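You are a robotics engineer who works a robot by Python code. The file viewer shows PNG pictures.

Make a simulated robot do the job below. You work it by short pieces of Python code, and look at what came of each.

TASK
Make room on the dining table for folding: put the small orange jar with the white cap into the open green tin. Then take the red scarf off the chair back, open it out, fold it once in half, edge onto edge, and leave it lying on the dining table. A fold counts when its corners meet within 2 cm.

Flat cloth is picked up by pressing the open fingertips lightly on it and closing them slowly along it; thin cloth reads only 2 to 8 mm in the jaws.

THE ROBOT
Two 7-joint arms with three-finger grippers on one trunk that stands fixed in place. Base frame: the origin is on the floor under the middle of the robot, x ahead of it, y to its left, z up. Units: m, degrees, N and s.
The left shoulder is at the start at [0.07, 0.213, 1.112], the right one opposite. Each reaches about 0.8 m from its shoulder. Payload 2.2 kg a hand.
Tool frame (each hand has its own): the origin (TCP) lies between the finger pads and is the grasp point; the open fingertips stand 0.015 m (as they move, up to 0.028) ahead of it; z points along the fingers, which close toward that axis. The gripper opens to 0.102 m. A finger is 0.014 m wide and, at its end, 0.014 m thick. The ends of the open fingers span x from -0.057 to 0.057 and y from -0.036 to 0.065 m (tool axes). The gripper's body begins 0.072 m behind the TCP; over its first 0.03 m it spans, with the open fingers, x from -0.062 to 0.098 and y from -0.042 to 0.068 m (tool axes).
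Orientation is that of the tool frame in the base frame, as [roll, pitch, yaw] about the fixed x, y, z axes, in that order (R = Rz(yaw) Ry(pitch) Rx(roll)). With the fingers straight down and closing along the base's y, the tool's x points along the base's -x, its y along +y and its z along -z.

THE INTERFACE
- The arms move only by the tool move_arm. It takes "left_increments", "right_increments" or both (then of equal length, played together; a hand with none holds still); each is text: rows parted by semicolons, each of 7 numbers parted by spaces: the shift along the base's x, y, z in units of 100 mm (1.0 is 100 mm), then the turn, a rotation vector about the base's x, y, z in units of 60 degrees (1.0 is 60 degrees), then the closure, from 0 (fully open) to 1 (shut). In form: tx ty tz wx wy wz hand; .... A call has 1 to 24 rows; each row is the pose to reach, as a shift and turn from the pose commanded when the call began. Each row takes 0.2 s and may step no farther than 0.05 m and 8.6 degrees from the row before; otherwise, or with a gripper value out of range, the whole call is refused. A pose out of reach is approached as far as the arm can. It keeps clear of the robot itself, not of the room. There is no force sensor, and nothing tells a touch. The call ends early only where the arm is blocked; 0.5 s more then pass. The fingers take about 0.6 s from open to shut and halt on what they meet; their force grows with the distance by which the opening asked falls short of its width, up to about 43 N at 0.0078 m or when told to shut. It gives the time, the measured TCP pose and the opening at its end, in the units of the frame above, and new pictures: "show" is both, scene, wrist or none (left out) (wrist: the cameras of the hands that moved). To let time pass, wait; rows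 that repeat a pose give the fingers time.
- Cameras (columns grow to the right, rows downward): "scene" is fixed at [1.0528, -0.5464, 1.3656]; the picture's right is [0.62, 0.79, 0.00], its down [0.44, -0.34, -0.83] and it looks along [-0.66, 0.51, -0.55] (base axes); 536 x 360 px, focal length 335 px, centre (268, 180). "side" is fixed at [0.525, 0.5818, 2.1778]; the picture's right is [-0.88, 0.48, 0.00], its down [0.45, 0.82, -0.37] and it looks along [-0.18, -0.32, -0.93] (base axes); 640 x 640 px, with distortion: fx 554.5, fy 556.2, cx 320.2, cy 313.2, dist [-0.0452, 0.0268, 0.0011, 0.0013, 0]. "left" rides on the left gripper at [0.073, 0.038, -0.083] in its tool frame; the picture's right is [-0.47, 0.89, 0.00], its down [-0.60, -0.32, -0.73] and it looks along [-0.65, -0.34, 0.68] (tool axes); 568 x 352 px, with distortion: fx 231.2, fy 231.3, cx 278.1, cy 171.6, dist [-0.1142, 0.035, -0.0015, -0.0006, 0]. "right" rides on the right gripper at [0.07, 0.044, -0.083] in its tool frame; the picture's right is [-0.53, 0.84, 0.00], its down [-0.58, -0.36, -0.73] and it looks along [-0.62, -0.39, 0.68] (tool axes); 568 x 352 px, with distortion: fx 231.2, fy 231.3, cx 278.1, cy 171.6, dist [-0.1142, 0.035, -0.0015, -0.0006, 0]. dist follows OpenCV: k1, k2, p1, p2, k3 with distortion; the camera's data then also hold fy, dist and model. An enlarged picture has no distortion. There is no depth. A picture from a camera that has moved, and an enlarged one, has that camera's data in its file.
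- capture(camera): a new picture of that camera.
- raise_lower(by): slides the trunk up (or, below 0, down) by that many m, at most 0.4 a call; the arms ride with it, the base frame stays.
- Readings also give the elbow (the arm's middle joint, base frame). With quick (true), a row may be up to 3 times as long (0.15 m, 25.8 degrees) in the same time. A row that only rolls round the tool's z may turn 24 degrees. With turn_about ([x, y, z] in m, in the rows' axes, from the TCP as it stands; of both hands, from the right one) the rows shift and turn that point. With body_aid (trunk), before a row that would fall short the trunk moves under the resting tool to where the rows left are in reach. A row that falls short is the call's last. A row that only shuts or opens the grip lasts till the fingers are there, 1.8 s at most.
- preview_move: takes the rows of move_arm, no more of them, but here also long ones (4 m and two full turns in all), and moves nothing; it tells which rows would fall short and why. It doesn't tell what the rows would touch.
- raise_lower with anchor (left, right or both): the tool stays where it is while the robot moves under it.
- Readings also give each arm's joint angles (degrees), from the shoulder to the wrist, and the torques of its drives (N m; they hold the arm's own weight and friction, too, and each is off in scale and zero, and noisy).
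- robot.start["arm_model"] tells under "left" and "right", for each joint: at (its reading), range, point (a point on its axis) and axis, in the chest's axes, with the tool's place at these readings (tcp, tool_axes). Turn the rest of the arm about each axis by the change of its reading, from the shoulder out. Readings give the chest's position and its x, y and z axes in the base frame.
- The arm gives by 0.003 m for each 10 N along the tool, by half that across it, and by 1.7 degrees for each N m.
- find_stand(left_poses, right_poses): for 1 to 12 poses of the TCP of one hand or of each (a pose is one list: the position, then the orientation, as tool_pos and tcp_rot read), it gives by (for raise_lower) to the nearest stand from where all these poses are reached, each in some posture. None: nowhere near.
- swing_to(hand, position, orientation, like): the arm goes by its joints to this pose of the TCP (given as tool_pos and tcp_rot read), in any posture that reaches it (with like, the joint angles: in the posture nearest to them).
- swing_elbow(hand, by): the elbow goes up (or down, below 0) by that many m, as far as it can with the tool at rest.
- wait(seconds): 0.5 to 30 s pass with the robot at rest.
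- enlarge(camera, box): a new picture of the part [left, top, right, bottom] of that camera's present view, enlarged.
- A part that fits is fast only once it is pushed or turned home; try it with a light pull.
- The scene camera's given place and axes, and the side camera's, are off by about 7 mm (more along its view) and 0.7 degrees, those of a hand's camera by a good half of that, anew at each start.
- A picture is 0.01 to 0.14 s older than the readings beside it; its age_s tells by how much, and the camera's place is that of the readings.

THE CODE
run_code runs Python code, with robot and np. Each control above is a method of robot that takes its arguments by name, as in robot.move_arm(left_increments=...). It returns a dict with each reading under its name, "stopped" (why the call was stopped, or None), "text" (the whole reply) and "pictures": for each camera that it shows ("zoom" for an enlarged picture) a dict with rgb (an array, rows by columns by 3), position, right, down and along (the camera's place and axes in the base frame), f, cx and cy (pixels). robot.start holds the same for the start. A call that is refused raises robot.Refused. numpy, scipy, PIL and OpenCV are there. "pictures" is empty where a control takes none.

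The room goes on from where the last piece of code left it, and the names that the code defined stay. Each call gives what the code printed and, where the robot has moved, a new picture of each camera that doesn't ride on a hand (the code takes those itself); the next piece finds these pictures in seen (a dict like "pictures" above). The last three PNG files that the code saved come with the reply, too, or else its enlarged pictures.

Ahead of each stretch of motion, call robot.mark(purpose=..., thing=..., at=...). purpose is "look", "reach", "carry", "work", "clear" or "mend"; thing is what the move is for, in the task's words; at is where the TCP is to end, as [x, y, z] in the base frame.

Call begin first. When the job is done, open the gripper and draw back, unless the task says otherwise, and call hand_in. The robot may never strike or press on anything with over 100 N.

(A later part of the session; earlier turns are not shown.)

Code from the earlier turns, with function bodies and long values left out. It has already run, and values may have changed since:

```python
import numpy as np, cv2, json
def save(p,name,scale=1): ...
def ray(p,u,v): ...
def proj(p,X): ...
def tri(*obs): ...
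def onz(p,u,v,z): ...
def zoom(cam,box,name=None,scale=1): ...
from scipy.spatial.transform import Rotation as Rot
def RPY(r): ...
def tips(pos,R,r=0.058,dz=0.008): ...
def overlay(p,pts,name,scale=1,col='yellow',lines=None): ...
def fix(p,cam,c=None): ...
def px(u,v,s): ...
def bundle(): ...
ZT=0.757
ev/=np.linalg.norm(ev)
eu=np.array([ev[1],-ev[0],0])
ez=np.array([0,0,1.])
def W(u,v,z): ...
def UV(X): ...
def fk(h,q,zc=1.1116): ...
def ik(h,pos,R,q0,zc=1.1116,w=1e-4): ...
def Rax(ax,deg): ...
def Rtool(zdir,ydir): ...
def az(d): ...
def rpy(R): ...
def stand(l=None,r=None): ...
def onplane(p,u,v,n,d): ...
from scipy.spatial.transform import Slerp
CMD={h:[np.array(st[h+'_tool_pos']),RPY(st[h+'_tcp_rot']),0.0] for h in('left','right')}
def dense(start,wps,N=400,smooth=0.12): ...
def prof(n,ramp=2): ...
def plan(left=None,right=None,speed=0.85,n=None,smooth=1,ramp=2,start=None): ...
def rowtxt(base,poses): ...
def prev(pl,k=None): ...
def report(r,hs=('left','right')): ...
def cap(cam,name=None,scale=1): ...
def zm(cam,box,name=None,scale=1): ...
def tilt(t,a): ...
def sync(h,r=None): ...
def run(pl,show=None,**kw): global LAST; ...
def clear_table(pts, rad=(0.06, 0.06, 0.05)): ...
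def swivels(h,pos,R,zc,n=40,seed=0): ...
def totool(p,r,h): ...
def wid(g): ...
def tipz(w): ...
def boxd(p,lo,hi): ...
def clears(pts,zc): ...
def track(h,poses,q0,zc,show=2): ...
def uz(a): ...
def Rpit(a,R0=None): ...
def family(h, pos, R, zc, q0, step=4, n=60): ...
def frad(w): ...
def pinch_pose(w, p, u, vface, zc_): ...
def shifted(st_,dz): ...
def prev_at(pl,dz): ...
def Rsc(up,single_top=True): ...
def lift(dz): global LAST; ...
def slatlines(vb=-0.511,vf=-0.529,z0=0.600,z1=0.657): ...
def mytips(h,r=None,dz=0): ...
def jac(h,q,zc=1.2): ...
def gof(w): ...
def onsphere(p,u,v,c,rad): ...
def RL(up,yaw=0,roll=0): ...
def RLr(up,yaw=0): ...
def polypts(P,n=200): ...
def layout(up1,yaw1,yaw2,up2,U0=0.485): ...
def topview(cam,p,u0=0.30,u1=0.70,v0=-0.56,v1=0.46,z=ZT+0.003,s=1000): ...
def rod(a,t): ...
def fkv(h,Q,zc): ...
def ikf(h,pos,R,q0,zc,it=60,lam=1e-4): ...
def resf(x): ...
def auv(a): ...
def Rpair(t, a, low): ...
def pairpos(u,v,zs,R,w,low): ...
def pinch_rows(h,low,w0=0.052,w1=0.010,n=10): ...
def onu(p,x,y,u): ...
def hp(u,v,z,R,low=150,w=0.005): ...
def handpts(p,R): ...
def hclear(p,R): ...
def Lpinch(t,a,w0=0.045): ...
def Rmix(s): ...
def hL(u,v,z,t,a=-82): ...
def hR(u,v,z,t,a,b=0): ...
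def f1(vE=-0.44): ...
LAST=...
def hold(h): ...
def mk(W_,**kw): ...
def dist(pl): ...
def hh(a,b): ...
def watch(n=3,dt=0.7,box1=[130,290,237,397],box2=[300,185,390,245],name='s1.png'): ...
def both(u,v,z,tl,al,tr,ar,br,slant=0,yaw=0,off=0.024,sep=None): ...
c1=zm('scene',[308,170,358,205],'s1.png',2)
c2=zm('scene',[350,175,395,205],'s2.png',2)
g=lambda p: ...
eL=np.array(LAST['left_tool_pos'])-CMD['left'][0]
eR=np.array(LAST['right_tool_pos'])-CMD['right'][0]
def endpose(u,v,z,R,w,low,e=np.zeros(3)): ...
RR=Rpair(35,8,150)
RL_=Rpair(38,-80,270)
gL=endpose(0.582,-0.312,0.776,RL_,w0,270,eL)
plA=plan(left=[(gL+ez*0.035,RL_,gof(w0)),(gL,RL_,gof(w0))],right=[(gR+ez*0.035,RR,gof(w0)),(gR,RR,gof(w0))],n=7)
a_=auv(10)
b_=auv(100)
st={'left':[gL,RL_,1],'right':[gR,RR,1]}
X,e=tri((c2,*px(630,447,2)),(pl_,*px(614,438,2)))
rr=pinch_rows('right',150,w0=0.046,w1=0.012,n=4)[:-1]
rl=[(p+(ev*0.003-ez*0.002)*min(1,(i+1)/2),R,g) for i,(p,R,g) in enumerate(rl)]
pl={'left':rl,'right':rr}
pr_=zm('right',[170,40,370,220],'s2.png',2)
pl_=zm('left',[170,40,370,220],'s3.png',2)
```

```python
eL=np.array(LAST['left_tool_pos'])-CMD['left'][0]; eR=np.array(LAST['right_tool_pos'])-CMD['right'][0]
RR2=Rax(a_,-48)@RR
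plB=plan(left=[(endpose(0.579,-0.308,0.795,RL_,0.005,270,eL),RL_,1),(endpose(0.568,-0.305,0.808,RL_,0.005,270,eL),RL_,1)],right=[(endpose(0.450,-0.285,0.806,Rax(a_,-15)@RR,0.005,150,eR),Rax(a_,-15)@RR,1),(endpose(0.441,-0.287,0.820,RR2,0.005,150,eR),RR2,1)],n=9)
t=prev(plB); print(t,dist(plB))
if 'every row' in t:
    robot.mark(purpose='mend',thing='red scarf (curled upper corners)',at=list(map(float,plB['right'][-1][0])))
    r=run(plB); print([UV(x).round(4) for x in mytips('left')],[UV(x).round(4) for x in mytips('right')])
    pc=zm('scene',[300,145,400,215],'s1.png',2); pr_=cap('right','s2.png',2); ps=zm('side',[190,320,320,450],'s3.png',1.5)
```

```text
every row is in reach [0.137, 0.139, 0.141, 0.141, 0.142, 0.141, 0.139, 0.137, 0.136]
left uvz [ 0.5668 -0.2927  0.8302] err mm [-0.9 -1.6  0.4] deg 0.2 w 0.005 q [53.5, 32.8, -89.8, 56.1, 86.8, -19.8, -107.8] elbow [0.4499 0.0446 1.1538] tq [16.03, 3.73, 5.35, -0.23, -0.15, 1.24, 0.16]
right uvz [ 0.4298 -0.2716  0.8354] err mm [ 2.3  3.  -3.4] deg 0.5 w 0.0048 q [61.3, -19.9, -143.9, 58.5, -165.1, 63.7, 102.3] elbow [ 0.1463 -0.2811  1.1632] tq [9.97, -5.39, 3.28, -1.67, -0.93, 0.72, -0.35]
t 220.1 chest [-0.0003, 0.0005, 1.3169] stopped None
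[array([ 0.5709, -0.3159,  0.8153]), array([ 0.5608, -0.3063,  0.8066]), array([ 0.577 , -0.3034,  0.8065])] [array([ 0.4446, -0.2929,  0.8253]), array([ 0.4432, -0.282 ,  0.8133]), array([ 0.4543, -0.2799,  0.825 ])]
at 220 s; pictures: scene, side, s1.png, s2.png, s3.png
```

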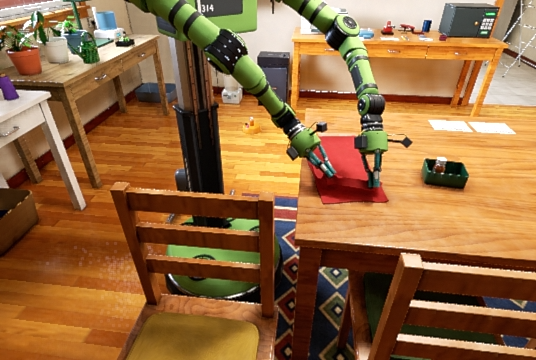

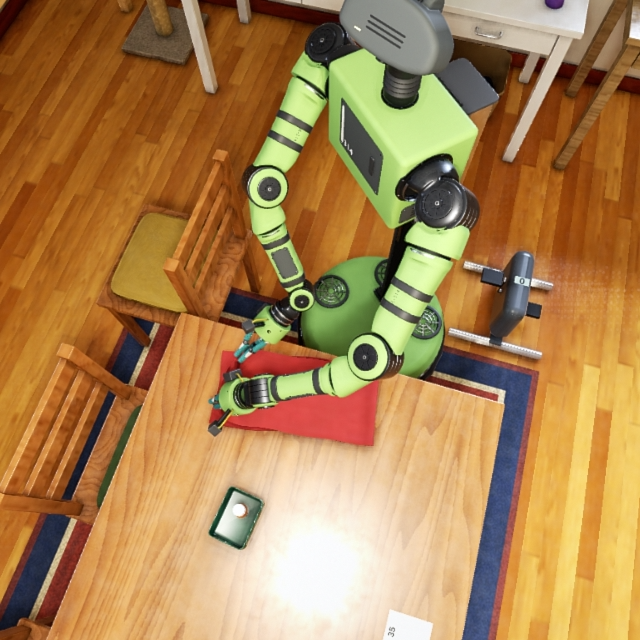

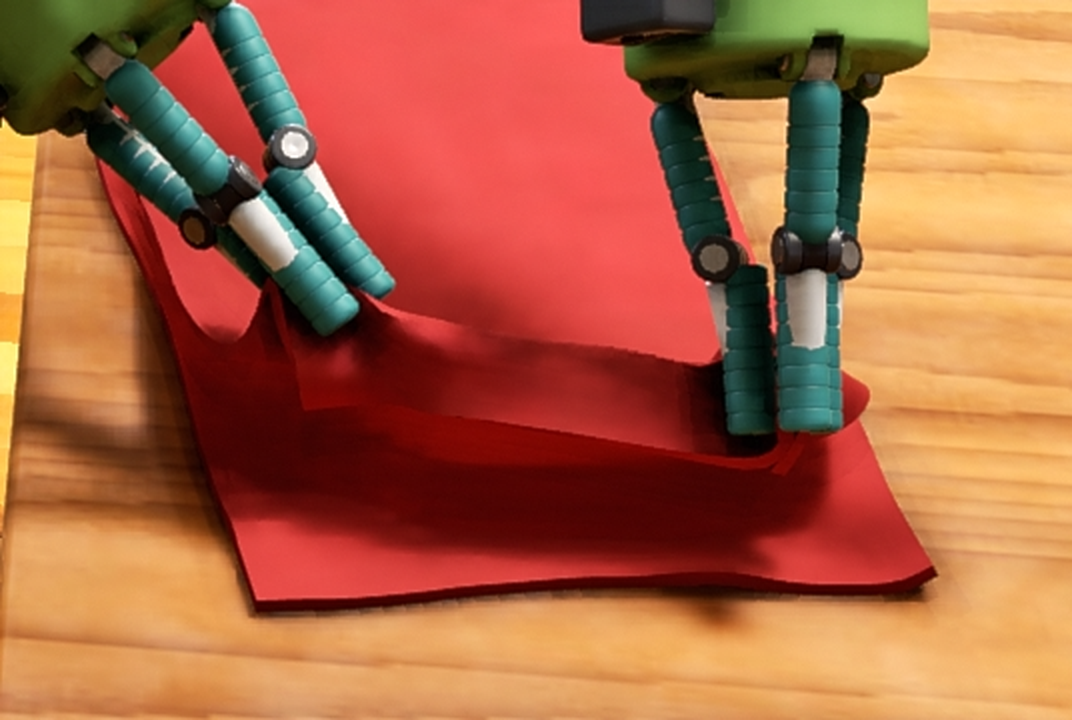

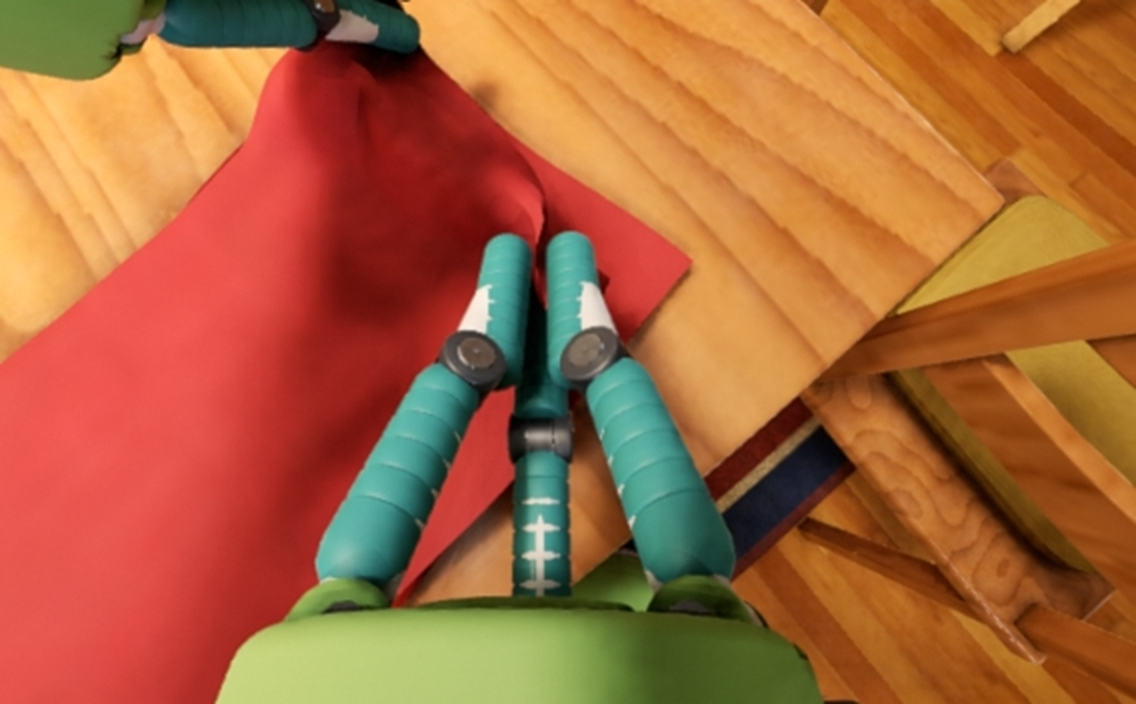

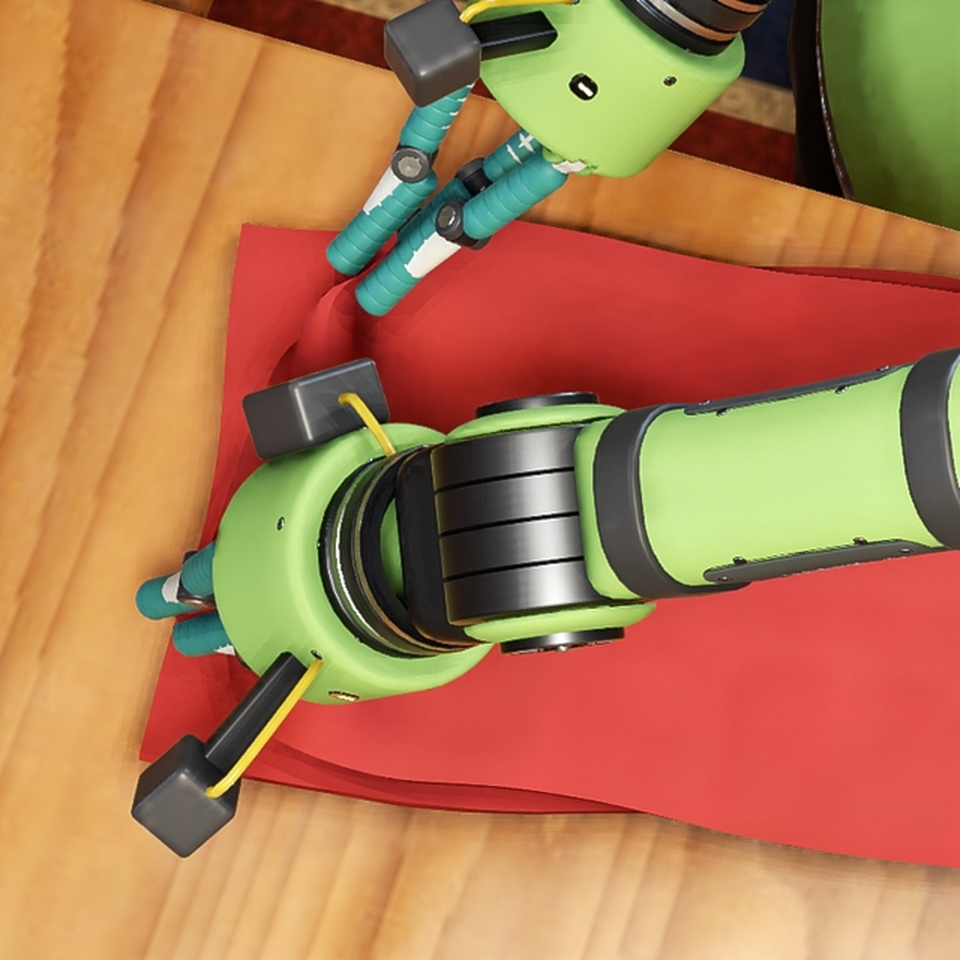

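```python
X,e=tri((pc,*px(303,408,2)),(pr_,*px(608,277,2))); print('tip',UV(X),e)
pf=zm('side',[320,350,420,450],'s1.png',1.5); pf2=zm('scene',[295,120,365,165],'s2.png',2); pl_=cap('left','s3.png',2)
```

```text
tip [ 0.4356 -0.3047  0.802 ] [0.0017, 0.0017]
at 220 s; pictures: s1.png, s2.png, s3.png
```

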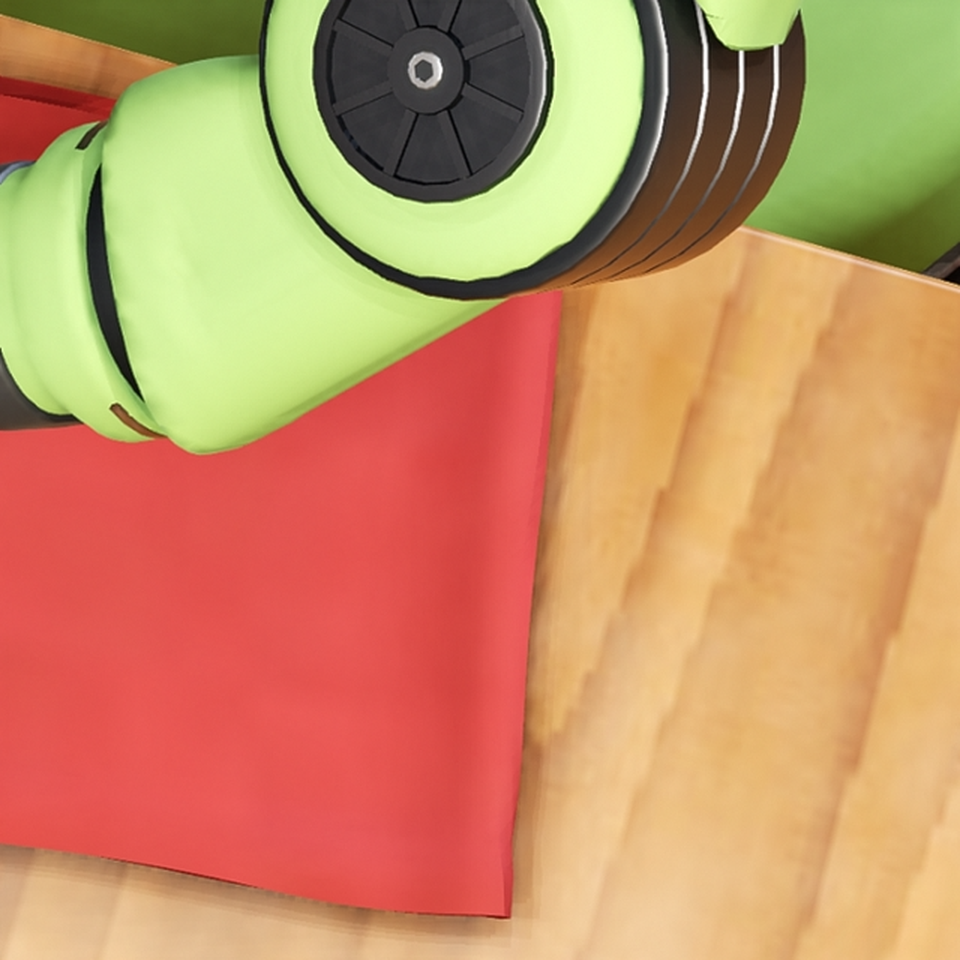

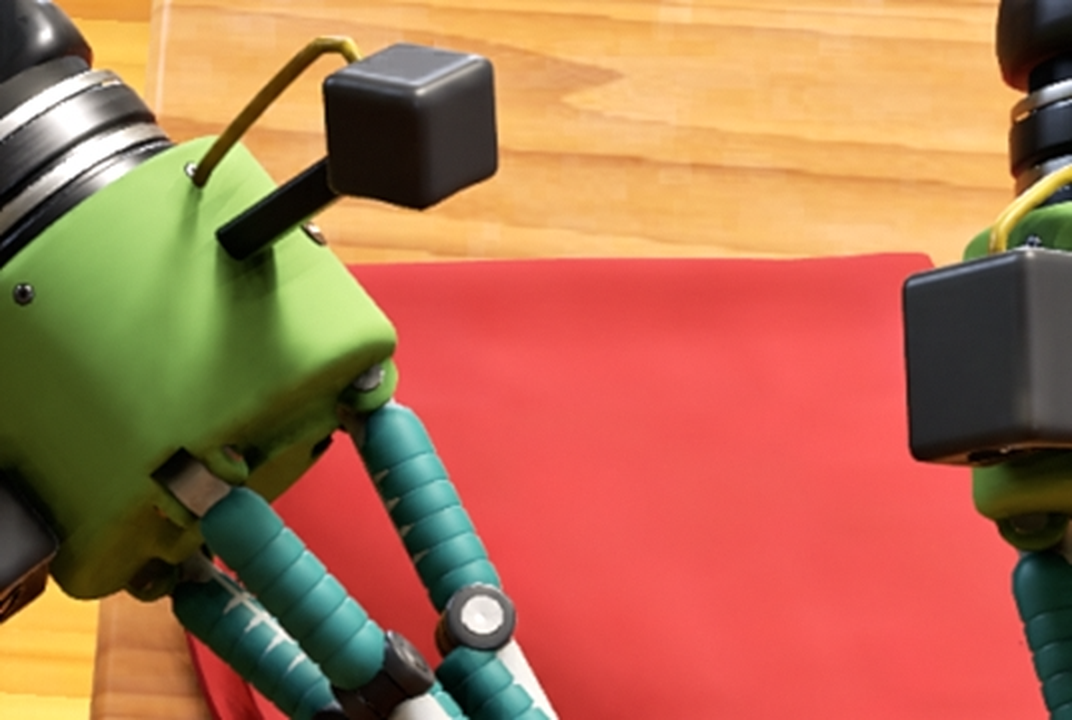

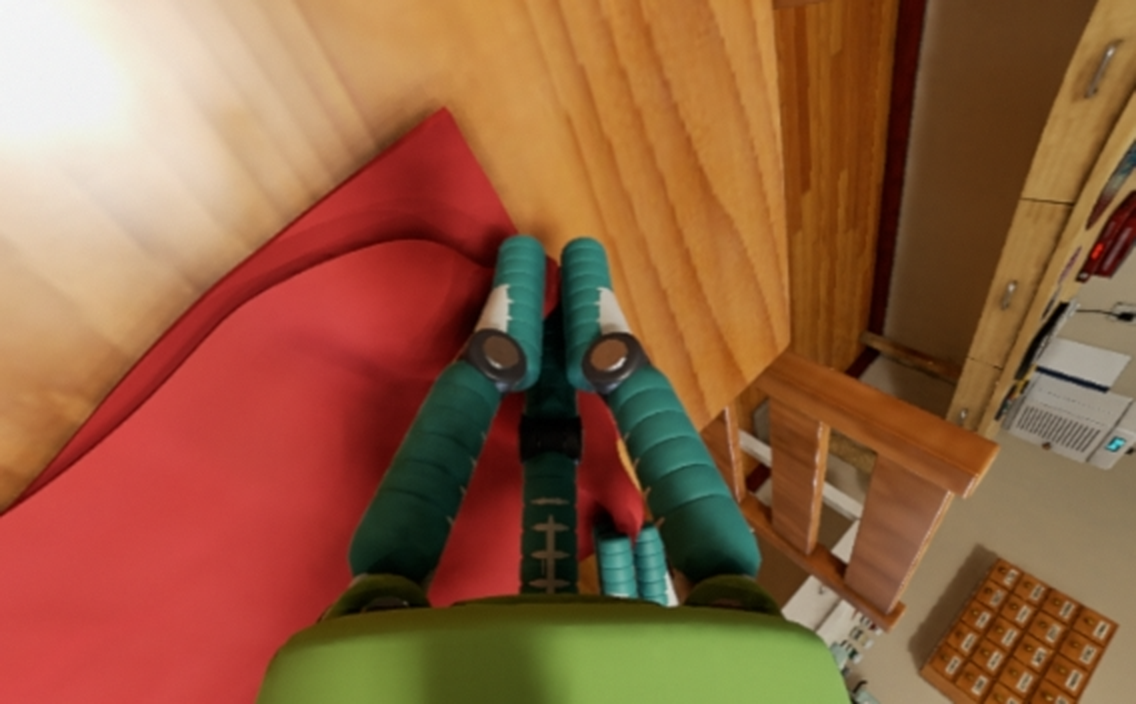

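```python
print('fold now',[UV(onz(pf,*px(*p,1.5),ZT+.012)).round(4) for p in ((510,917),(536,560),(562,295))])
print('fold before',[UV(onz(zm('side',[170,270,430,530]),*px(*p,1.5),ZT+.012)).round(4) for p in ((762,648),(770,520),(776,445))])
```

```text
fold now [array([0.5525, 0.1018, 0.769 ]), array([0.4601, 0.0848, 0.769 ]), array([0.388 , 0.0734, 0.769 ])]
fold before [array([0.5519, 0.1101, 0.769 ]), array([0.4658, 0.0935, 0.769 ]), array([0.4132, 0.0844, 0.769 ])]
at 220 s; pictures: 501_zoom.png, 502_zoom.png, 503_zoom.png
```

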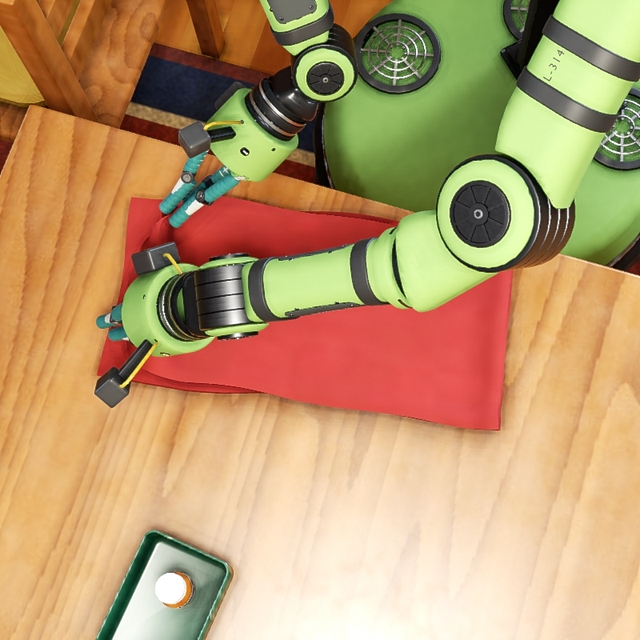

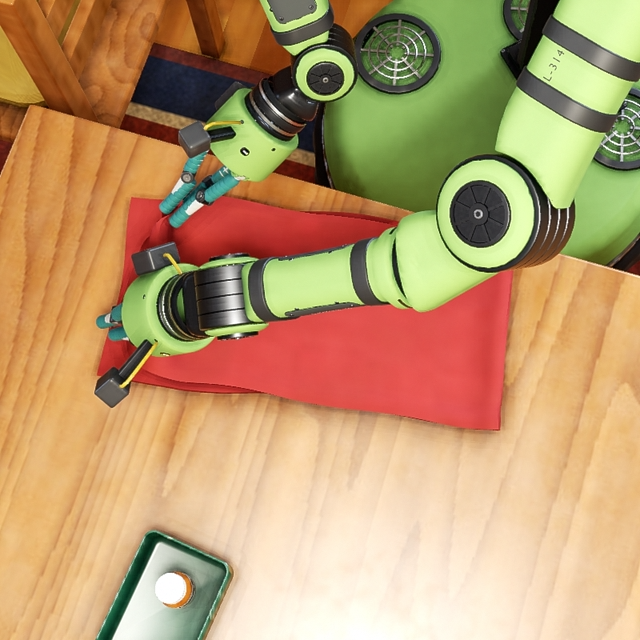

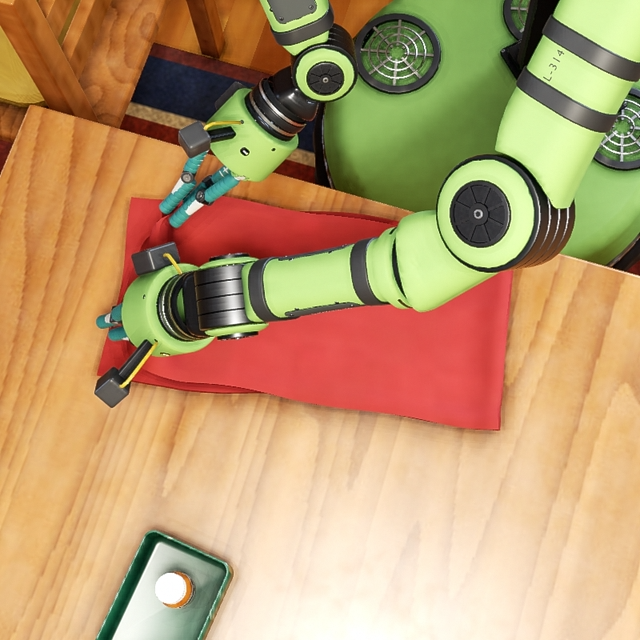

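```python
p,R,_=CMD['right']
rows=[(p+ez*0.004,R,0.5),(p+ez*0.016,R,0.5),(p+ez*0.03-R[:,2]*0.005,R,0.5)]
R3=Rax(a_,-25)@Rpair(30,8,150)
rows+=plan(right=[(W(0.405,-0.285,0.925),R3,0.45)],start={'right':list(rows[-1])},n=4,ramp=1)['right']
pl={'right':rows}; t=prev(pl); print(t)
if 'every row' in t:
    robot.mark(purpose='clear',thing='red scarf (near corner)',at=list(map(float,rows[-1][0])))
    r=run(pl)
    pc=zm('scene',[300,145,400,215],'s1.png',2); pr_=cap('right','s2.png',2); ps=zm('side',[190,320,320,450],'s3.png',1.5)
```

```text
every row is in reach
right uvz [ 0.4075 -0.2821  0.9221] err mm [-0.3  3.8 -2.9] deg 0.4 w 0.0536 q [79.4, -0.9, -123.9, 89.6, -148.4, 58.7, 93.2] elbow [ 0.1242 -0.3866  1.2465] tq [12.34, -2.57, 5.6, -0.13, -1.22, 0.03, -0.28]
t 222.4 chest [-0.0007, 0.0005, 1.3161] stopped None
at 222 s; pictures: scene, side, s1.png, s2.png, s3.png
```

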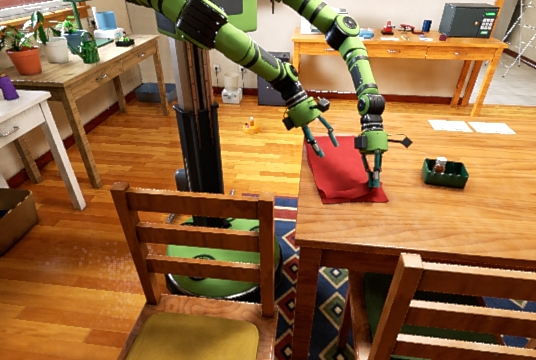

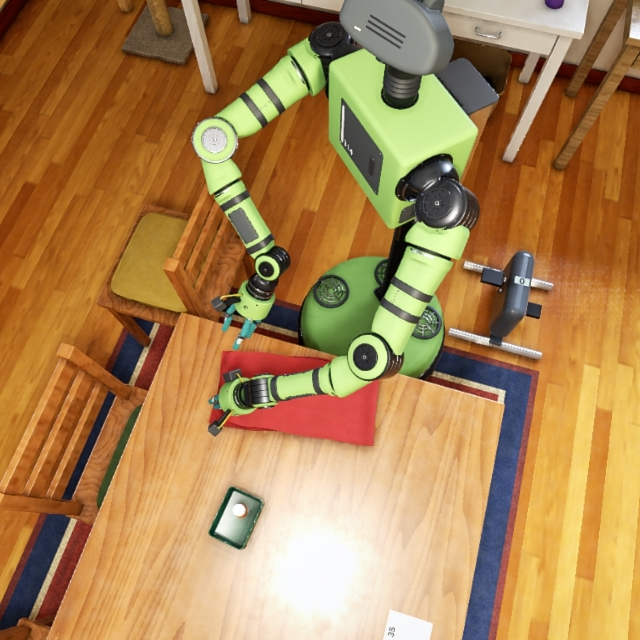

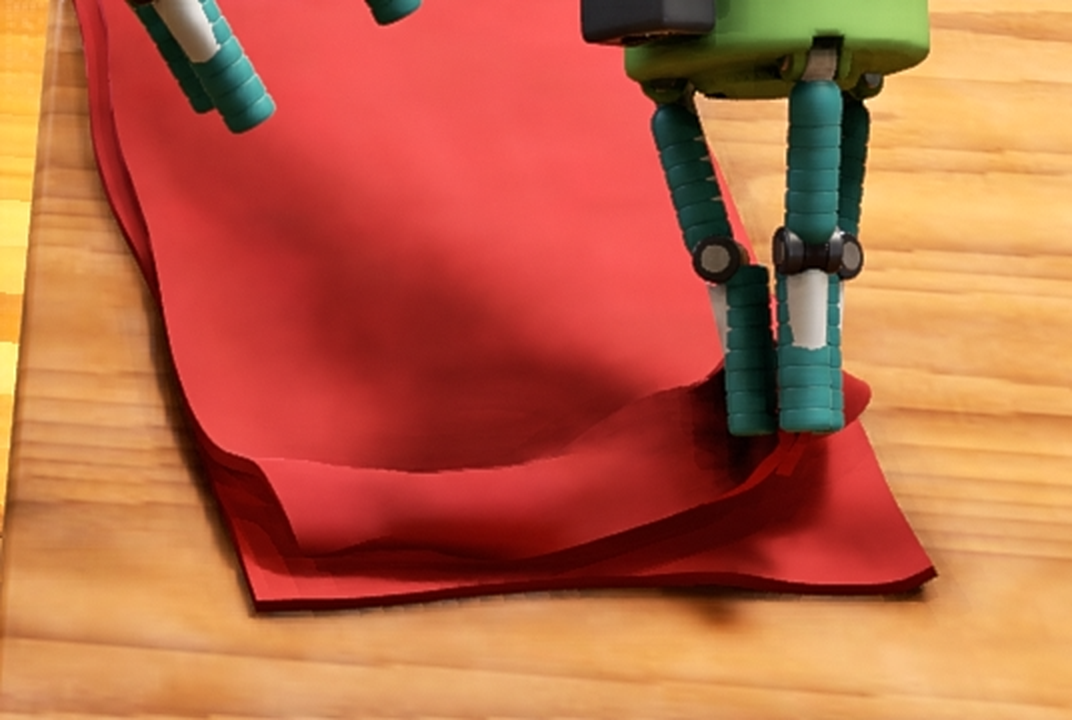

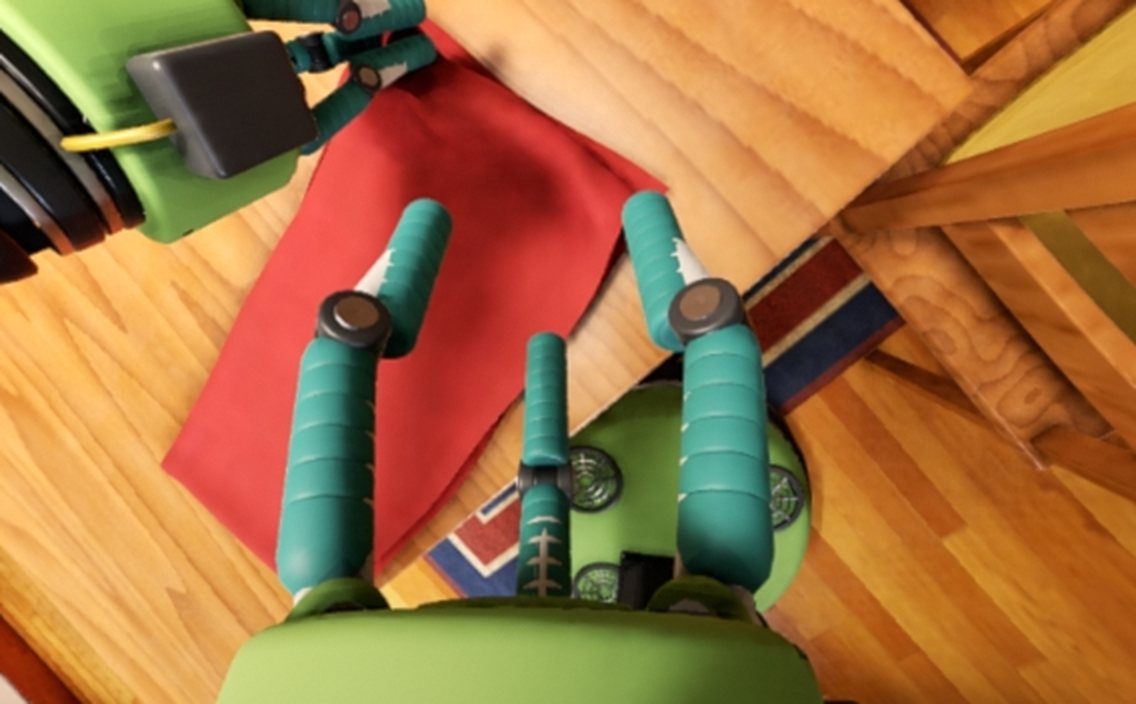

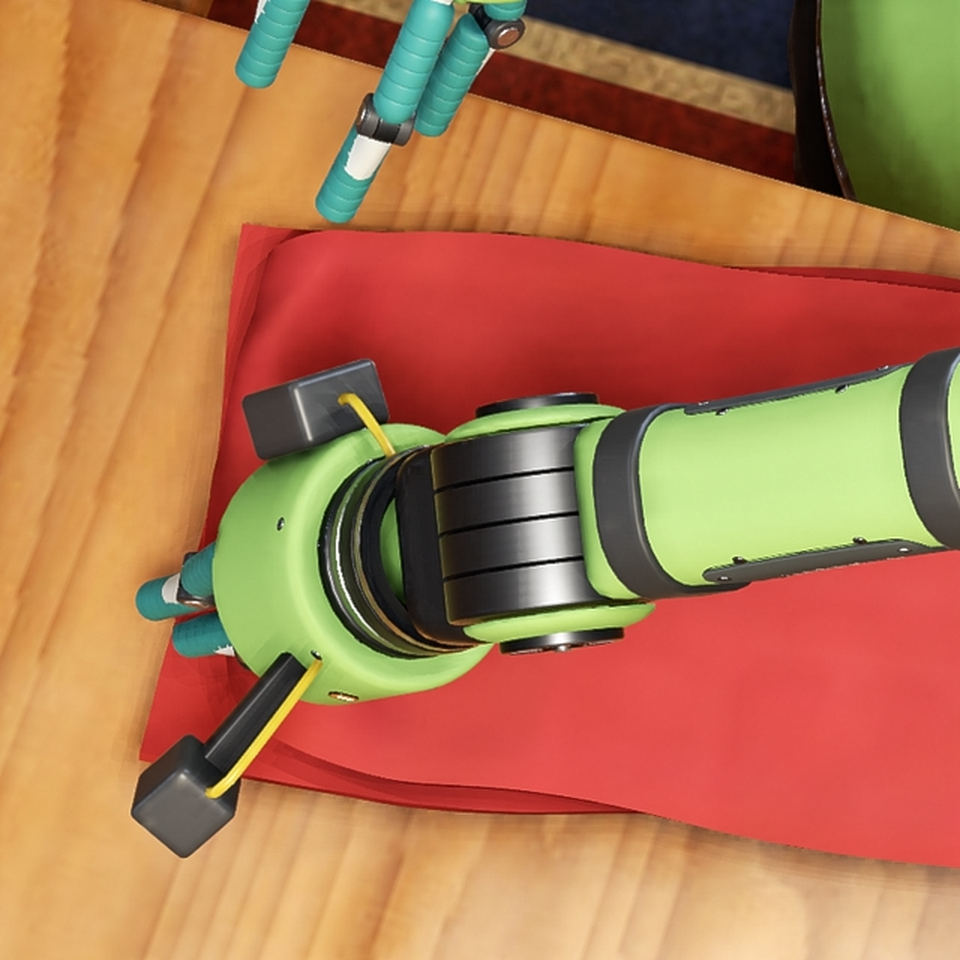

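```python
print('near tip',UV(onz(pc,*px(301,556,2),ZT+.009)))
eL=np.array(LAST['left_tool_pos'])-CMD['left'][0]
def Lrot(be,tl=38,dz=0):
    R=Rax(b_,-be)@Rpair(tl,-80,270); s=np.radians(be)
    return (endpose(0.554+0.015*np.cos(s),-0.305,0.806+0.015*np.sin(s)+dz,R,0.005,270,eL),R,1)
for be,tl in ((75,38),(80,45),(85,45)):
    wl=[Lrot(be*0.33,38,0.001),Lrot(be*0.66,(38+tl)/2,0.002),Lrot(be,tl,0.004)]
    n=15
    L=plan(left=wl,n=n-3)['left']; L=[tuple(CMD['left'])]*3+L
    Rr=plan(right=[(W(0.35,-0.36,1.02),Rpair(22,-15,150),0.3),(W(0.25,-0.41,1.10),Rpair(12,-25,150),0.0)],n=10,ramp=1)['right']; Rr=Rr+[Rr[-1]]*(n-10)
    pl={'left':L,'right':Rr}
    print(be,tl,prev(pl)[:200],min(hh(a,b) for a,b in zip(L,Rr)),hclear(*L[-1][:2]),UV(L[-1][0]-0.2135*L[-1][1][:,2]))
    track('left',L,LAST['left_joint angles'],LAST['chest position'][2],show=100)
track('right',Rr,LAST['right_joint angles'],LAST['chest position'][2],show=5)
```

```text
near tip [ 0.4364 -0.3279  0.766 ]
75 38 every row is in reach 0.133 (np.float64(0.22), np.float64(0.041)) [ 0.3519 -0.1951  0.8739]
1 [ 0.569 -0.292  0.83 ] [  54.   33.  -90.   56.   87.  -20. -108.] e 0.0 elb [0.452 0.048 1.156] {'chair': 0.379, 'table': 0.191, 'chest': 0.116}
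15 [ 0.535 -0.296  0.83 ] [ 33.  12. -82.  48. -51. -62. -43.] e 0.0 elb [0.342 0.009 1.065] {'chair': 0.259, 'table': 0.067, 'chest': 0.053}
80 45 every row is in reach 0.133 (np.float64(0.233), np.float64(0.033)) [ 0.3615 -0.1705  0.8545]
1 [ 0.569 -0.292  0.83 ] [  54.   33.  -90.   56.   87.  -20. -108.] e 0.0 elb [0.452 0.048 1.156] {'chair': 0.379, 'table': 0.191, 'chest': 0.116}
15 [ 0.534 -0.293  0.828] [ 31.  13. -84.  44. -63. -60. -36.] e 0.0 elb [0.34  0.017 1.061] {'chair': 0.285, 'table': 0.048, 'chest': 0.055}
85 45 every row is in reach 0.133 (np.float64(0.232), np.float64(0.026)) [ 0.3583 -0.1708  0.8397]
1 [ 0.569 -0.292  0.83 ] [  54.   33.  -90.   56.   87.  -20. -108.] e 0.0 elb [0.452 0.048 1.156] {'chair': 0.379, 'table': 0.191, 'chest': 0.116}
15 [ 0.533 -0.293  0.827] [ 32.   8. -86.  34. -66. -62. -32.] e 0.0 elb [ 3.240e-01 -1.000e-03  1.059e+00] {'chair': 0.284, 'table': 0.033, 'chest': 0.042}
1 [ 0.404 -0.291  0.932] [  81.    1. -122.   92. -146.   59.   93.] e 0.0 elb [ 0.121 -0.397  1.254] {'chair': 0.277, 'table': 0.301, 'chest': 0.065}
6 [ 0.348 -0.362  1.022] [  92.   22. -110.  102. -112.   58.   89.] e 0.0 elb [ 0.042 -0.468  1.315] {'chair': 0.308, 'table': 0.42, 'chest': 0.107}
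11 [ 0.25 -0.41  1.1 ] [ 103.   39. -108.  114.  -94.   71.   86.] e 0.0 elb [-0.044 -0.494  1.366] {'chair': 0.373, 'table': 0.52, 'chest': 0.136}
15 [ 0.25 -0.41  1.1 ] [ 103.   39. -108.  114.  -94.   71.   86.] e 0.0 elb [-0.044 -0.494  1.366] {'chair': 0.373, 'table': 0.52, 'chest': 0.136}
at 222 s; pictures: scene, side
```

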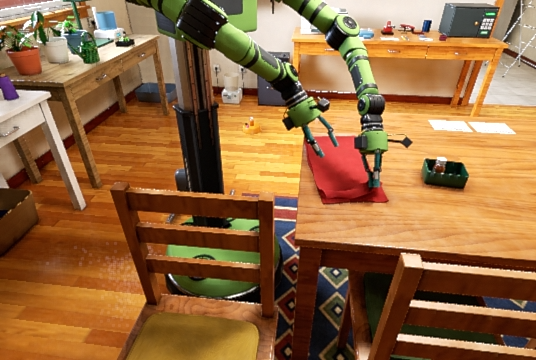

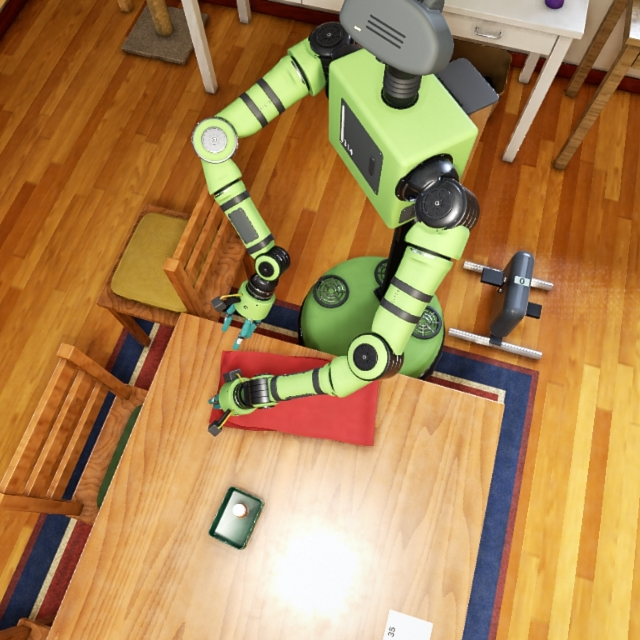

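```python
be,tl=80,45
wl=[Lrot(be*0.33,38,0.001),Lrot(be*0.66,(38+tl)/2,0.002),Lrot(be,tl,0.004)]
L=plan(left=wl,n=13)['left']; L=[tuple(CMD['left'])]*2+L
Rr=plan(right=[(W(0.35,-0.36,1.02),Rpair(22,-15,150),0.3),(W(0.25,-0.41,1.10),Rpair(12,-25,150),0.0)],n=10,ramp=1)['right']; Rr=Rr+[Rr[-1]]*5
pl={'left':L,'right':Rr}; t=prev(pl); print(t,min(hh(a,b) for a,b in zip(L,Rr)))
if 'every row' in t:
    robot.mark(purpose='mend',thing='red scarf (curled far corner)',at=list(map(float,L[-1][0])))
    r=run(pl); print([UV(x).round(4) for x in mytips('left')])
    pc=zm('scene',[300,145,400,215],'s1.png',2); pl_=cap('left','s2.png',2); ps=zm('side',[190,320,320,450],'s3.png',1.5)
```

```text
every row is in reach 0.133
left uvz [ 0.5327 -0.2945  0.8305] err mm [-0.3 -1.9  2.2] deg 0.4 w 0.0043 q [33.3, 13.3, -89.1, 45.0, -58.4, -62.1, -35.0] elbow [0.3452 0.0145 1.0643] tq [11.89, -0.9, 2.58, 0.93, -1.0, -1.06, 0.08]
right uvz [ 0.2507 -0.408   1.097 ] err mm [-0.9  1.9 -3. ] deg 0.2 w 0.0991 q [103.7, 38.5, -108.5, 114.1, -94.3, 69.7, 86.3] elbow [-0.0436 -0.4913  1.3681] tq [11.45, -1.92, 6.27, -1.09, -0.68, -0.54, -0.33]
t 225.8 chest [0.0002, 0.0008, 1.316] stopped None
[array([ 0.5486, -0.3171,  0.8285]), array([ 0.555 , -0.3062,  0.819 ]), array([ 0.5577, -0.3057,  0.8345])]
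at 226 s; pictures: scene, side, s1.png, s2.png, s3.png
```

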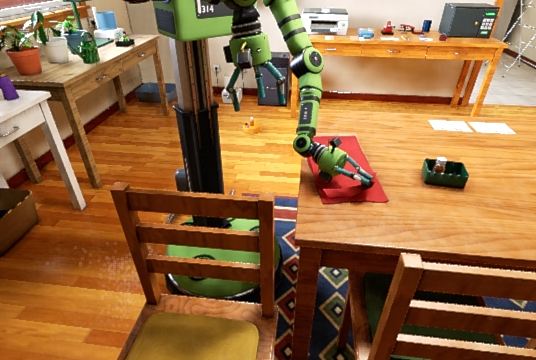

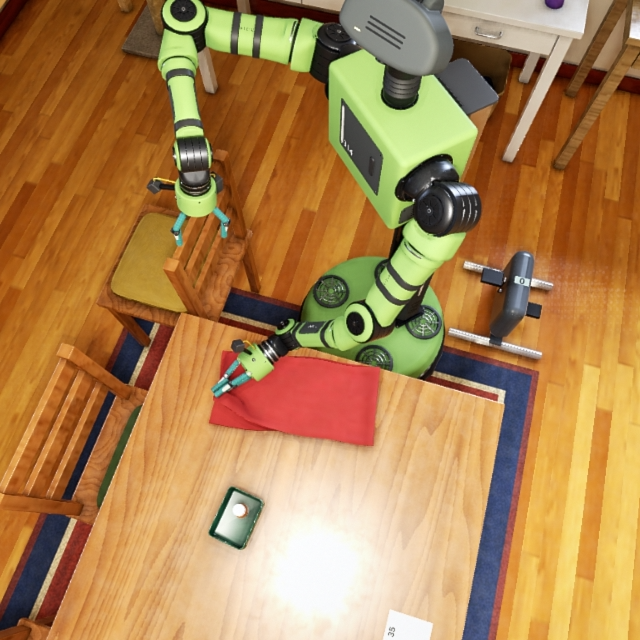

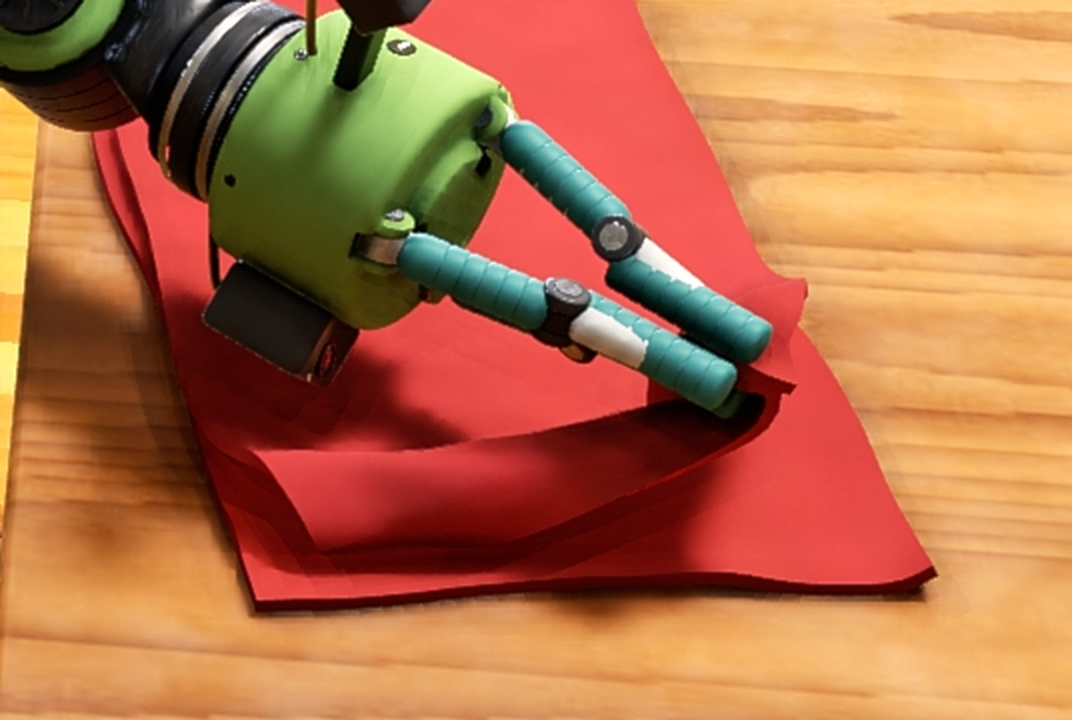

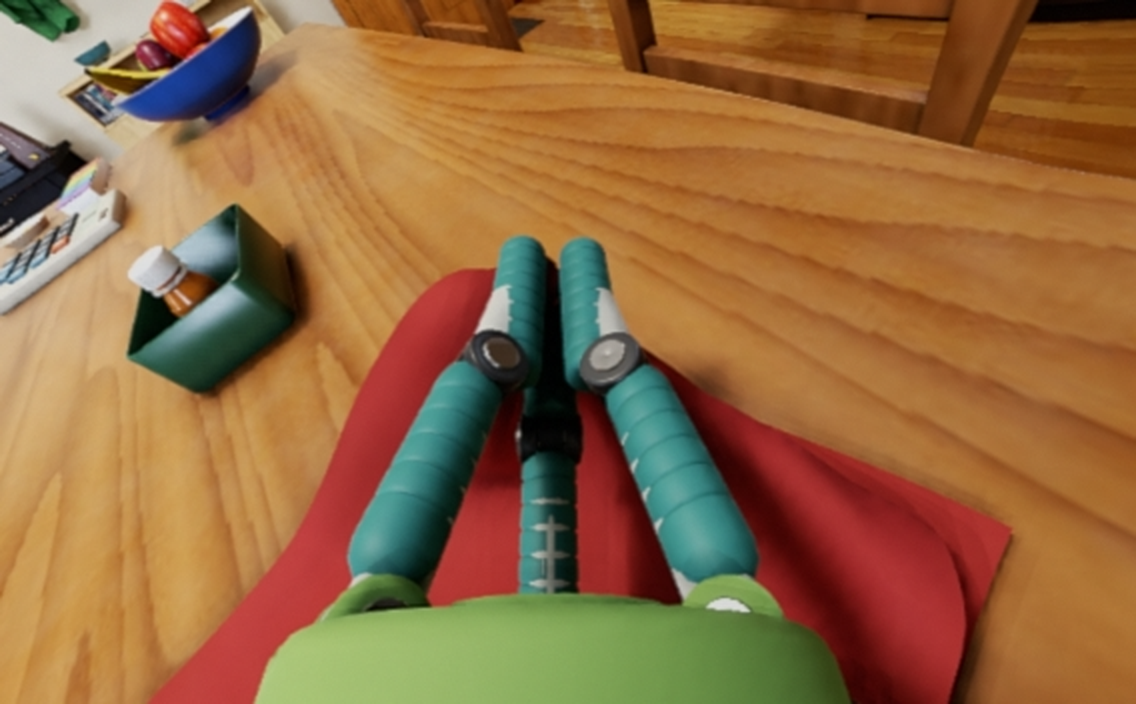

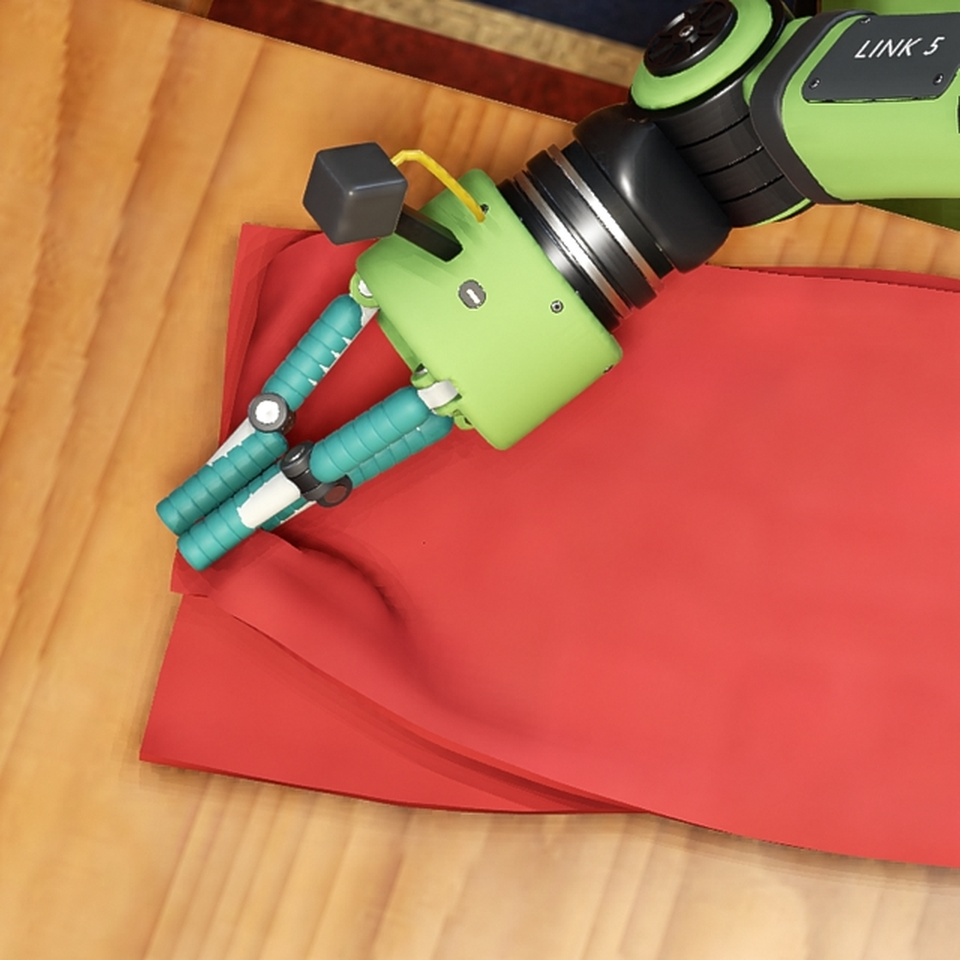

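```python
p,R,_=CMD['left']
rows=[(p+ez*0.002,R,0.55),(p+ez*0.010,R,0.55),(p+ez*0.025,R,0.55)]
RS=Rpair(28,5,150)
print(np.degrees(Rot.from_matrix(RS@R.T).magnitude()))
hv=endpose(0.445,-0.295,0.85,RS,0.045,150)
rows+=plan(left=[(p+ez*0.07-eu*0.01,Slerp([0,1],Rot.from_matrix([R,RS]))(0.2).as_matrix(),0.55),(hv,RS,0.55)],start={'left':list(rows[-1])},speed=0.9,ramp=1)['left']
pl={'left':rows}; t=prev(pl); print(len(rows),t)
track('left',rows,LAST['left_joint angles'],LAST['chest position'][2],show=4)
if 'every row' in t:
    robot.mark(purpose='clear',thing='red scarf (far corner)',at=list(map(float,rows[-1][0])))
    r=run(pl)
    pc=zm('scene',[300,145,400,215],'s1.png',2); pl_=cap('left','s2.png',2); ps=zm('side',[190,320,320,450],'s3.png',1.5)
```

```text
63.22542115277467
13 every row is in reach
1 [ 0.534 -0.293  0.83 ] [ 33.  13. -89.  45. -58. -62. -35.] e 0.0 elb [0.347 0.015 1.066] {'chair': 0.285, 'table': 0.05, 'chest': 0.058}
5 [ 0.526 -0.293  0.896] [ 37.  27. -84.  80. -36. -68. -65.] e 0.0 elb [0.401 0.057 1.094] {'chair': 0.276, 'table': 0.152, 'chest': 0.095}
9 [ 0.491 -0.294  0.896] [ 43.  23. -78.  87.  -0. -81. -90.] e 0.0 elb [0.408 0.025 1.109] {'chair': 0.25, 'table': 0.234, 'chest': 0.089}
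13 [ 0.445 -0.295  0.881] [  46.   12.  -72.   75.   21.  -93. -102.] e 0.0 elb [ 0.384 -0.03   1.115] {'chair': 0.213, 'table': 0.263, 'chest': 0.065}
left uvz [ 0.4439 -0.2937  0.8815] err mm [-1.7  0.2  0.3] deg 0.4 w 0.0433 q [44.4, 11.5, -69.0, 75.5, 17.8, -94.5, -103.6] elbow [ 0.3785 -0.027   1.1071] tq [13.31, -1.86, 4.86, 3.29, -0.79, 0.05, 0.15]
t 229.0 chest [0.0, 0.0011, 1.316] stopped None
at 229 s; pictures: scene, side, s1.png, s2.png, s3.png
```

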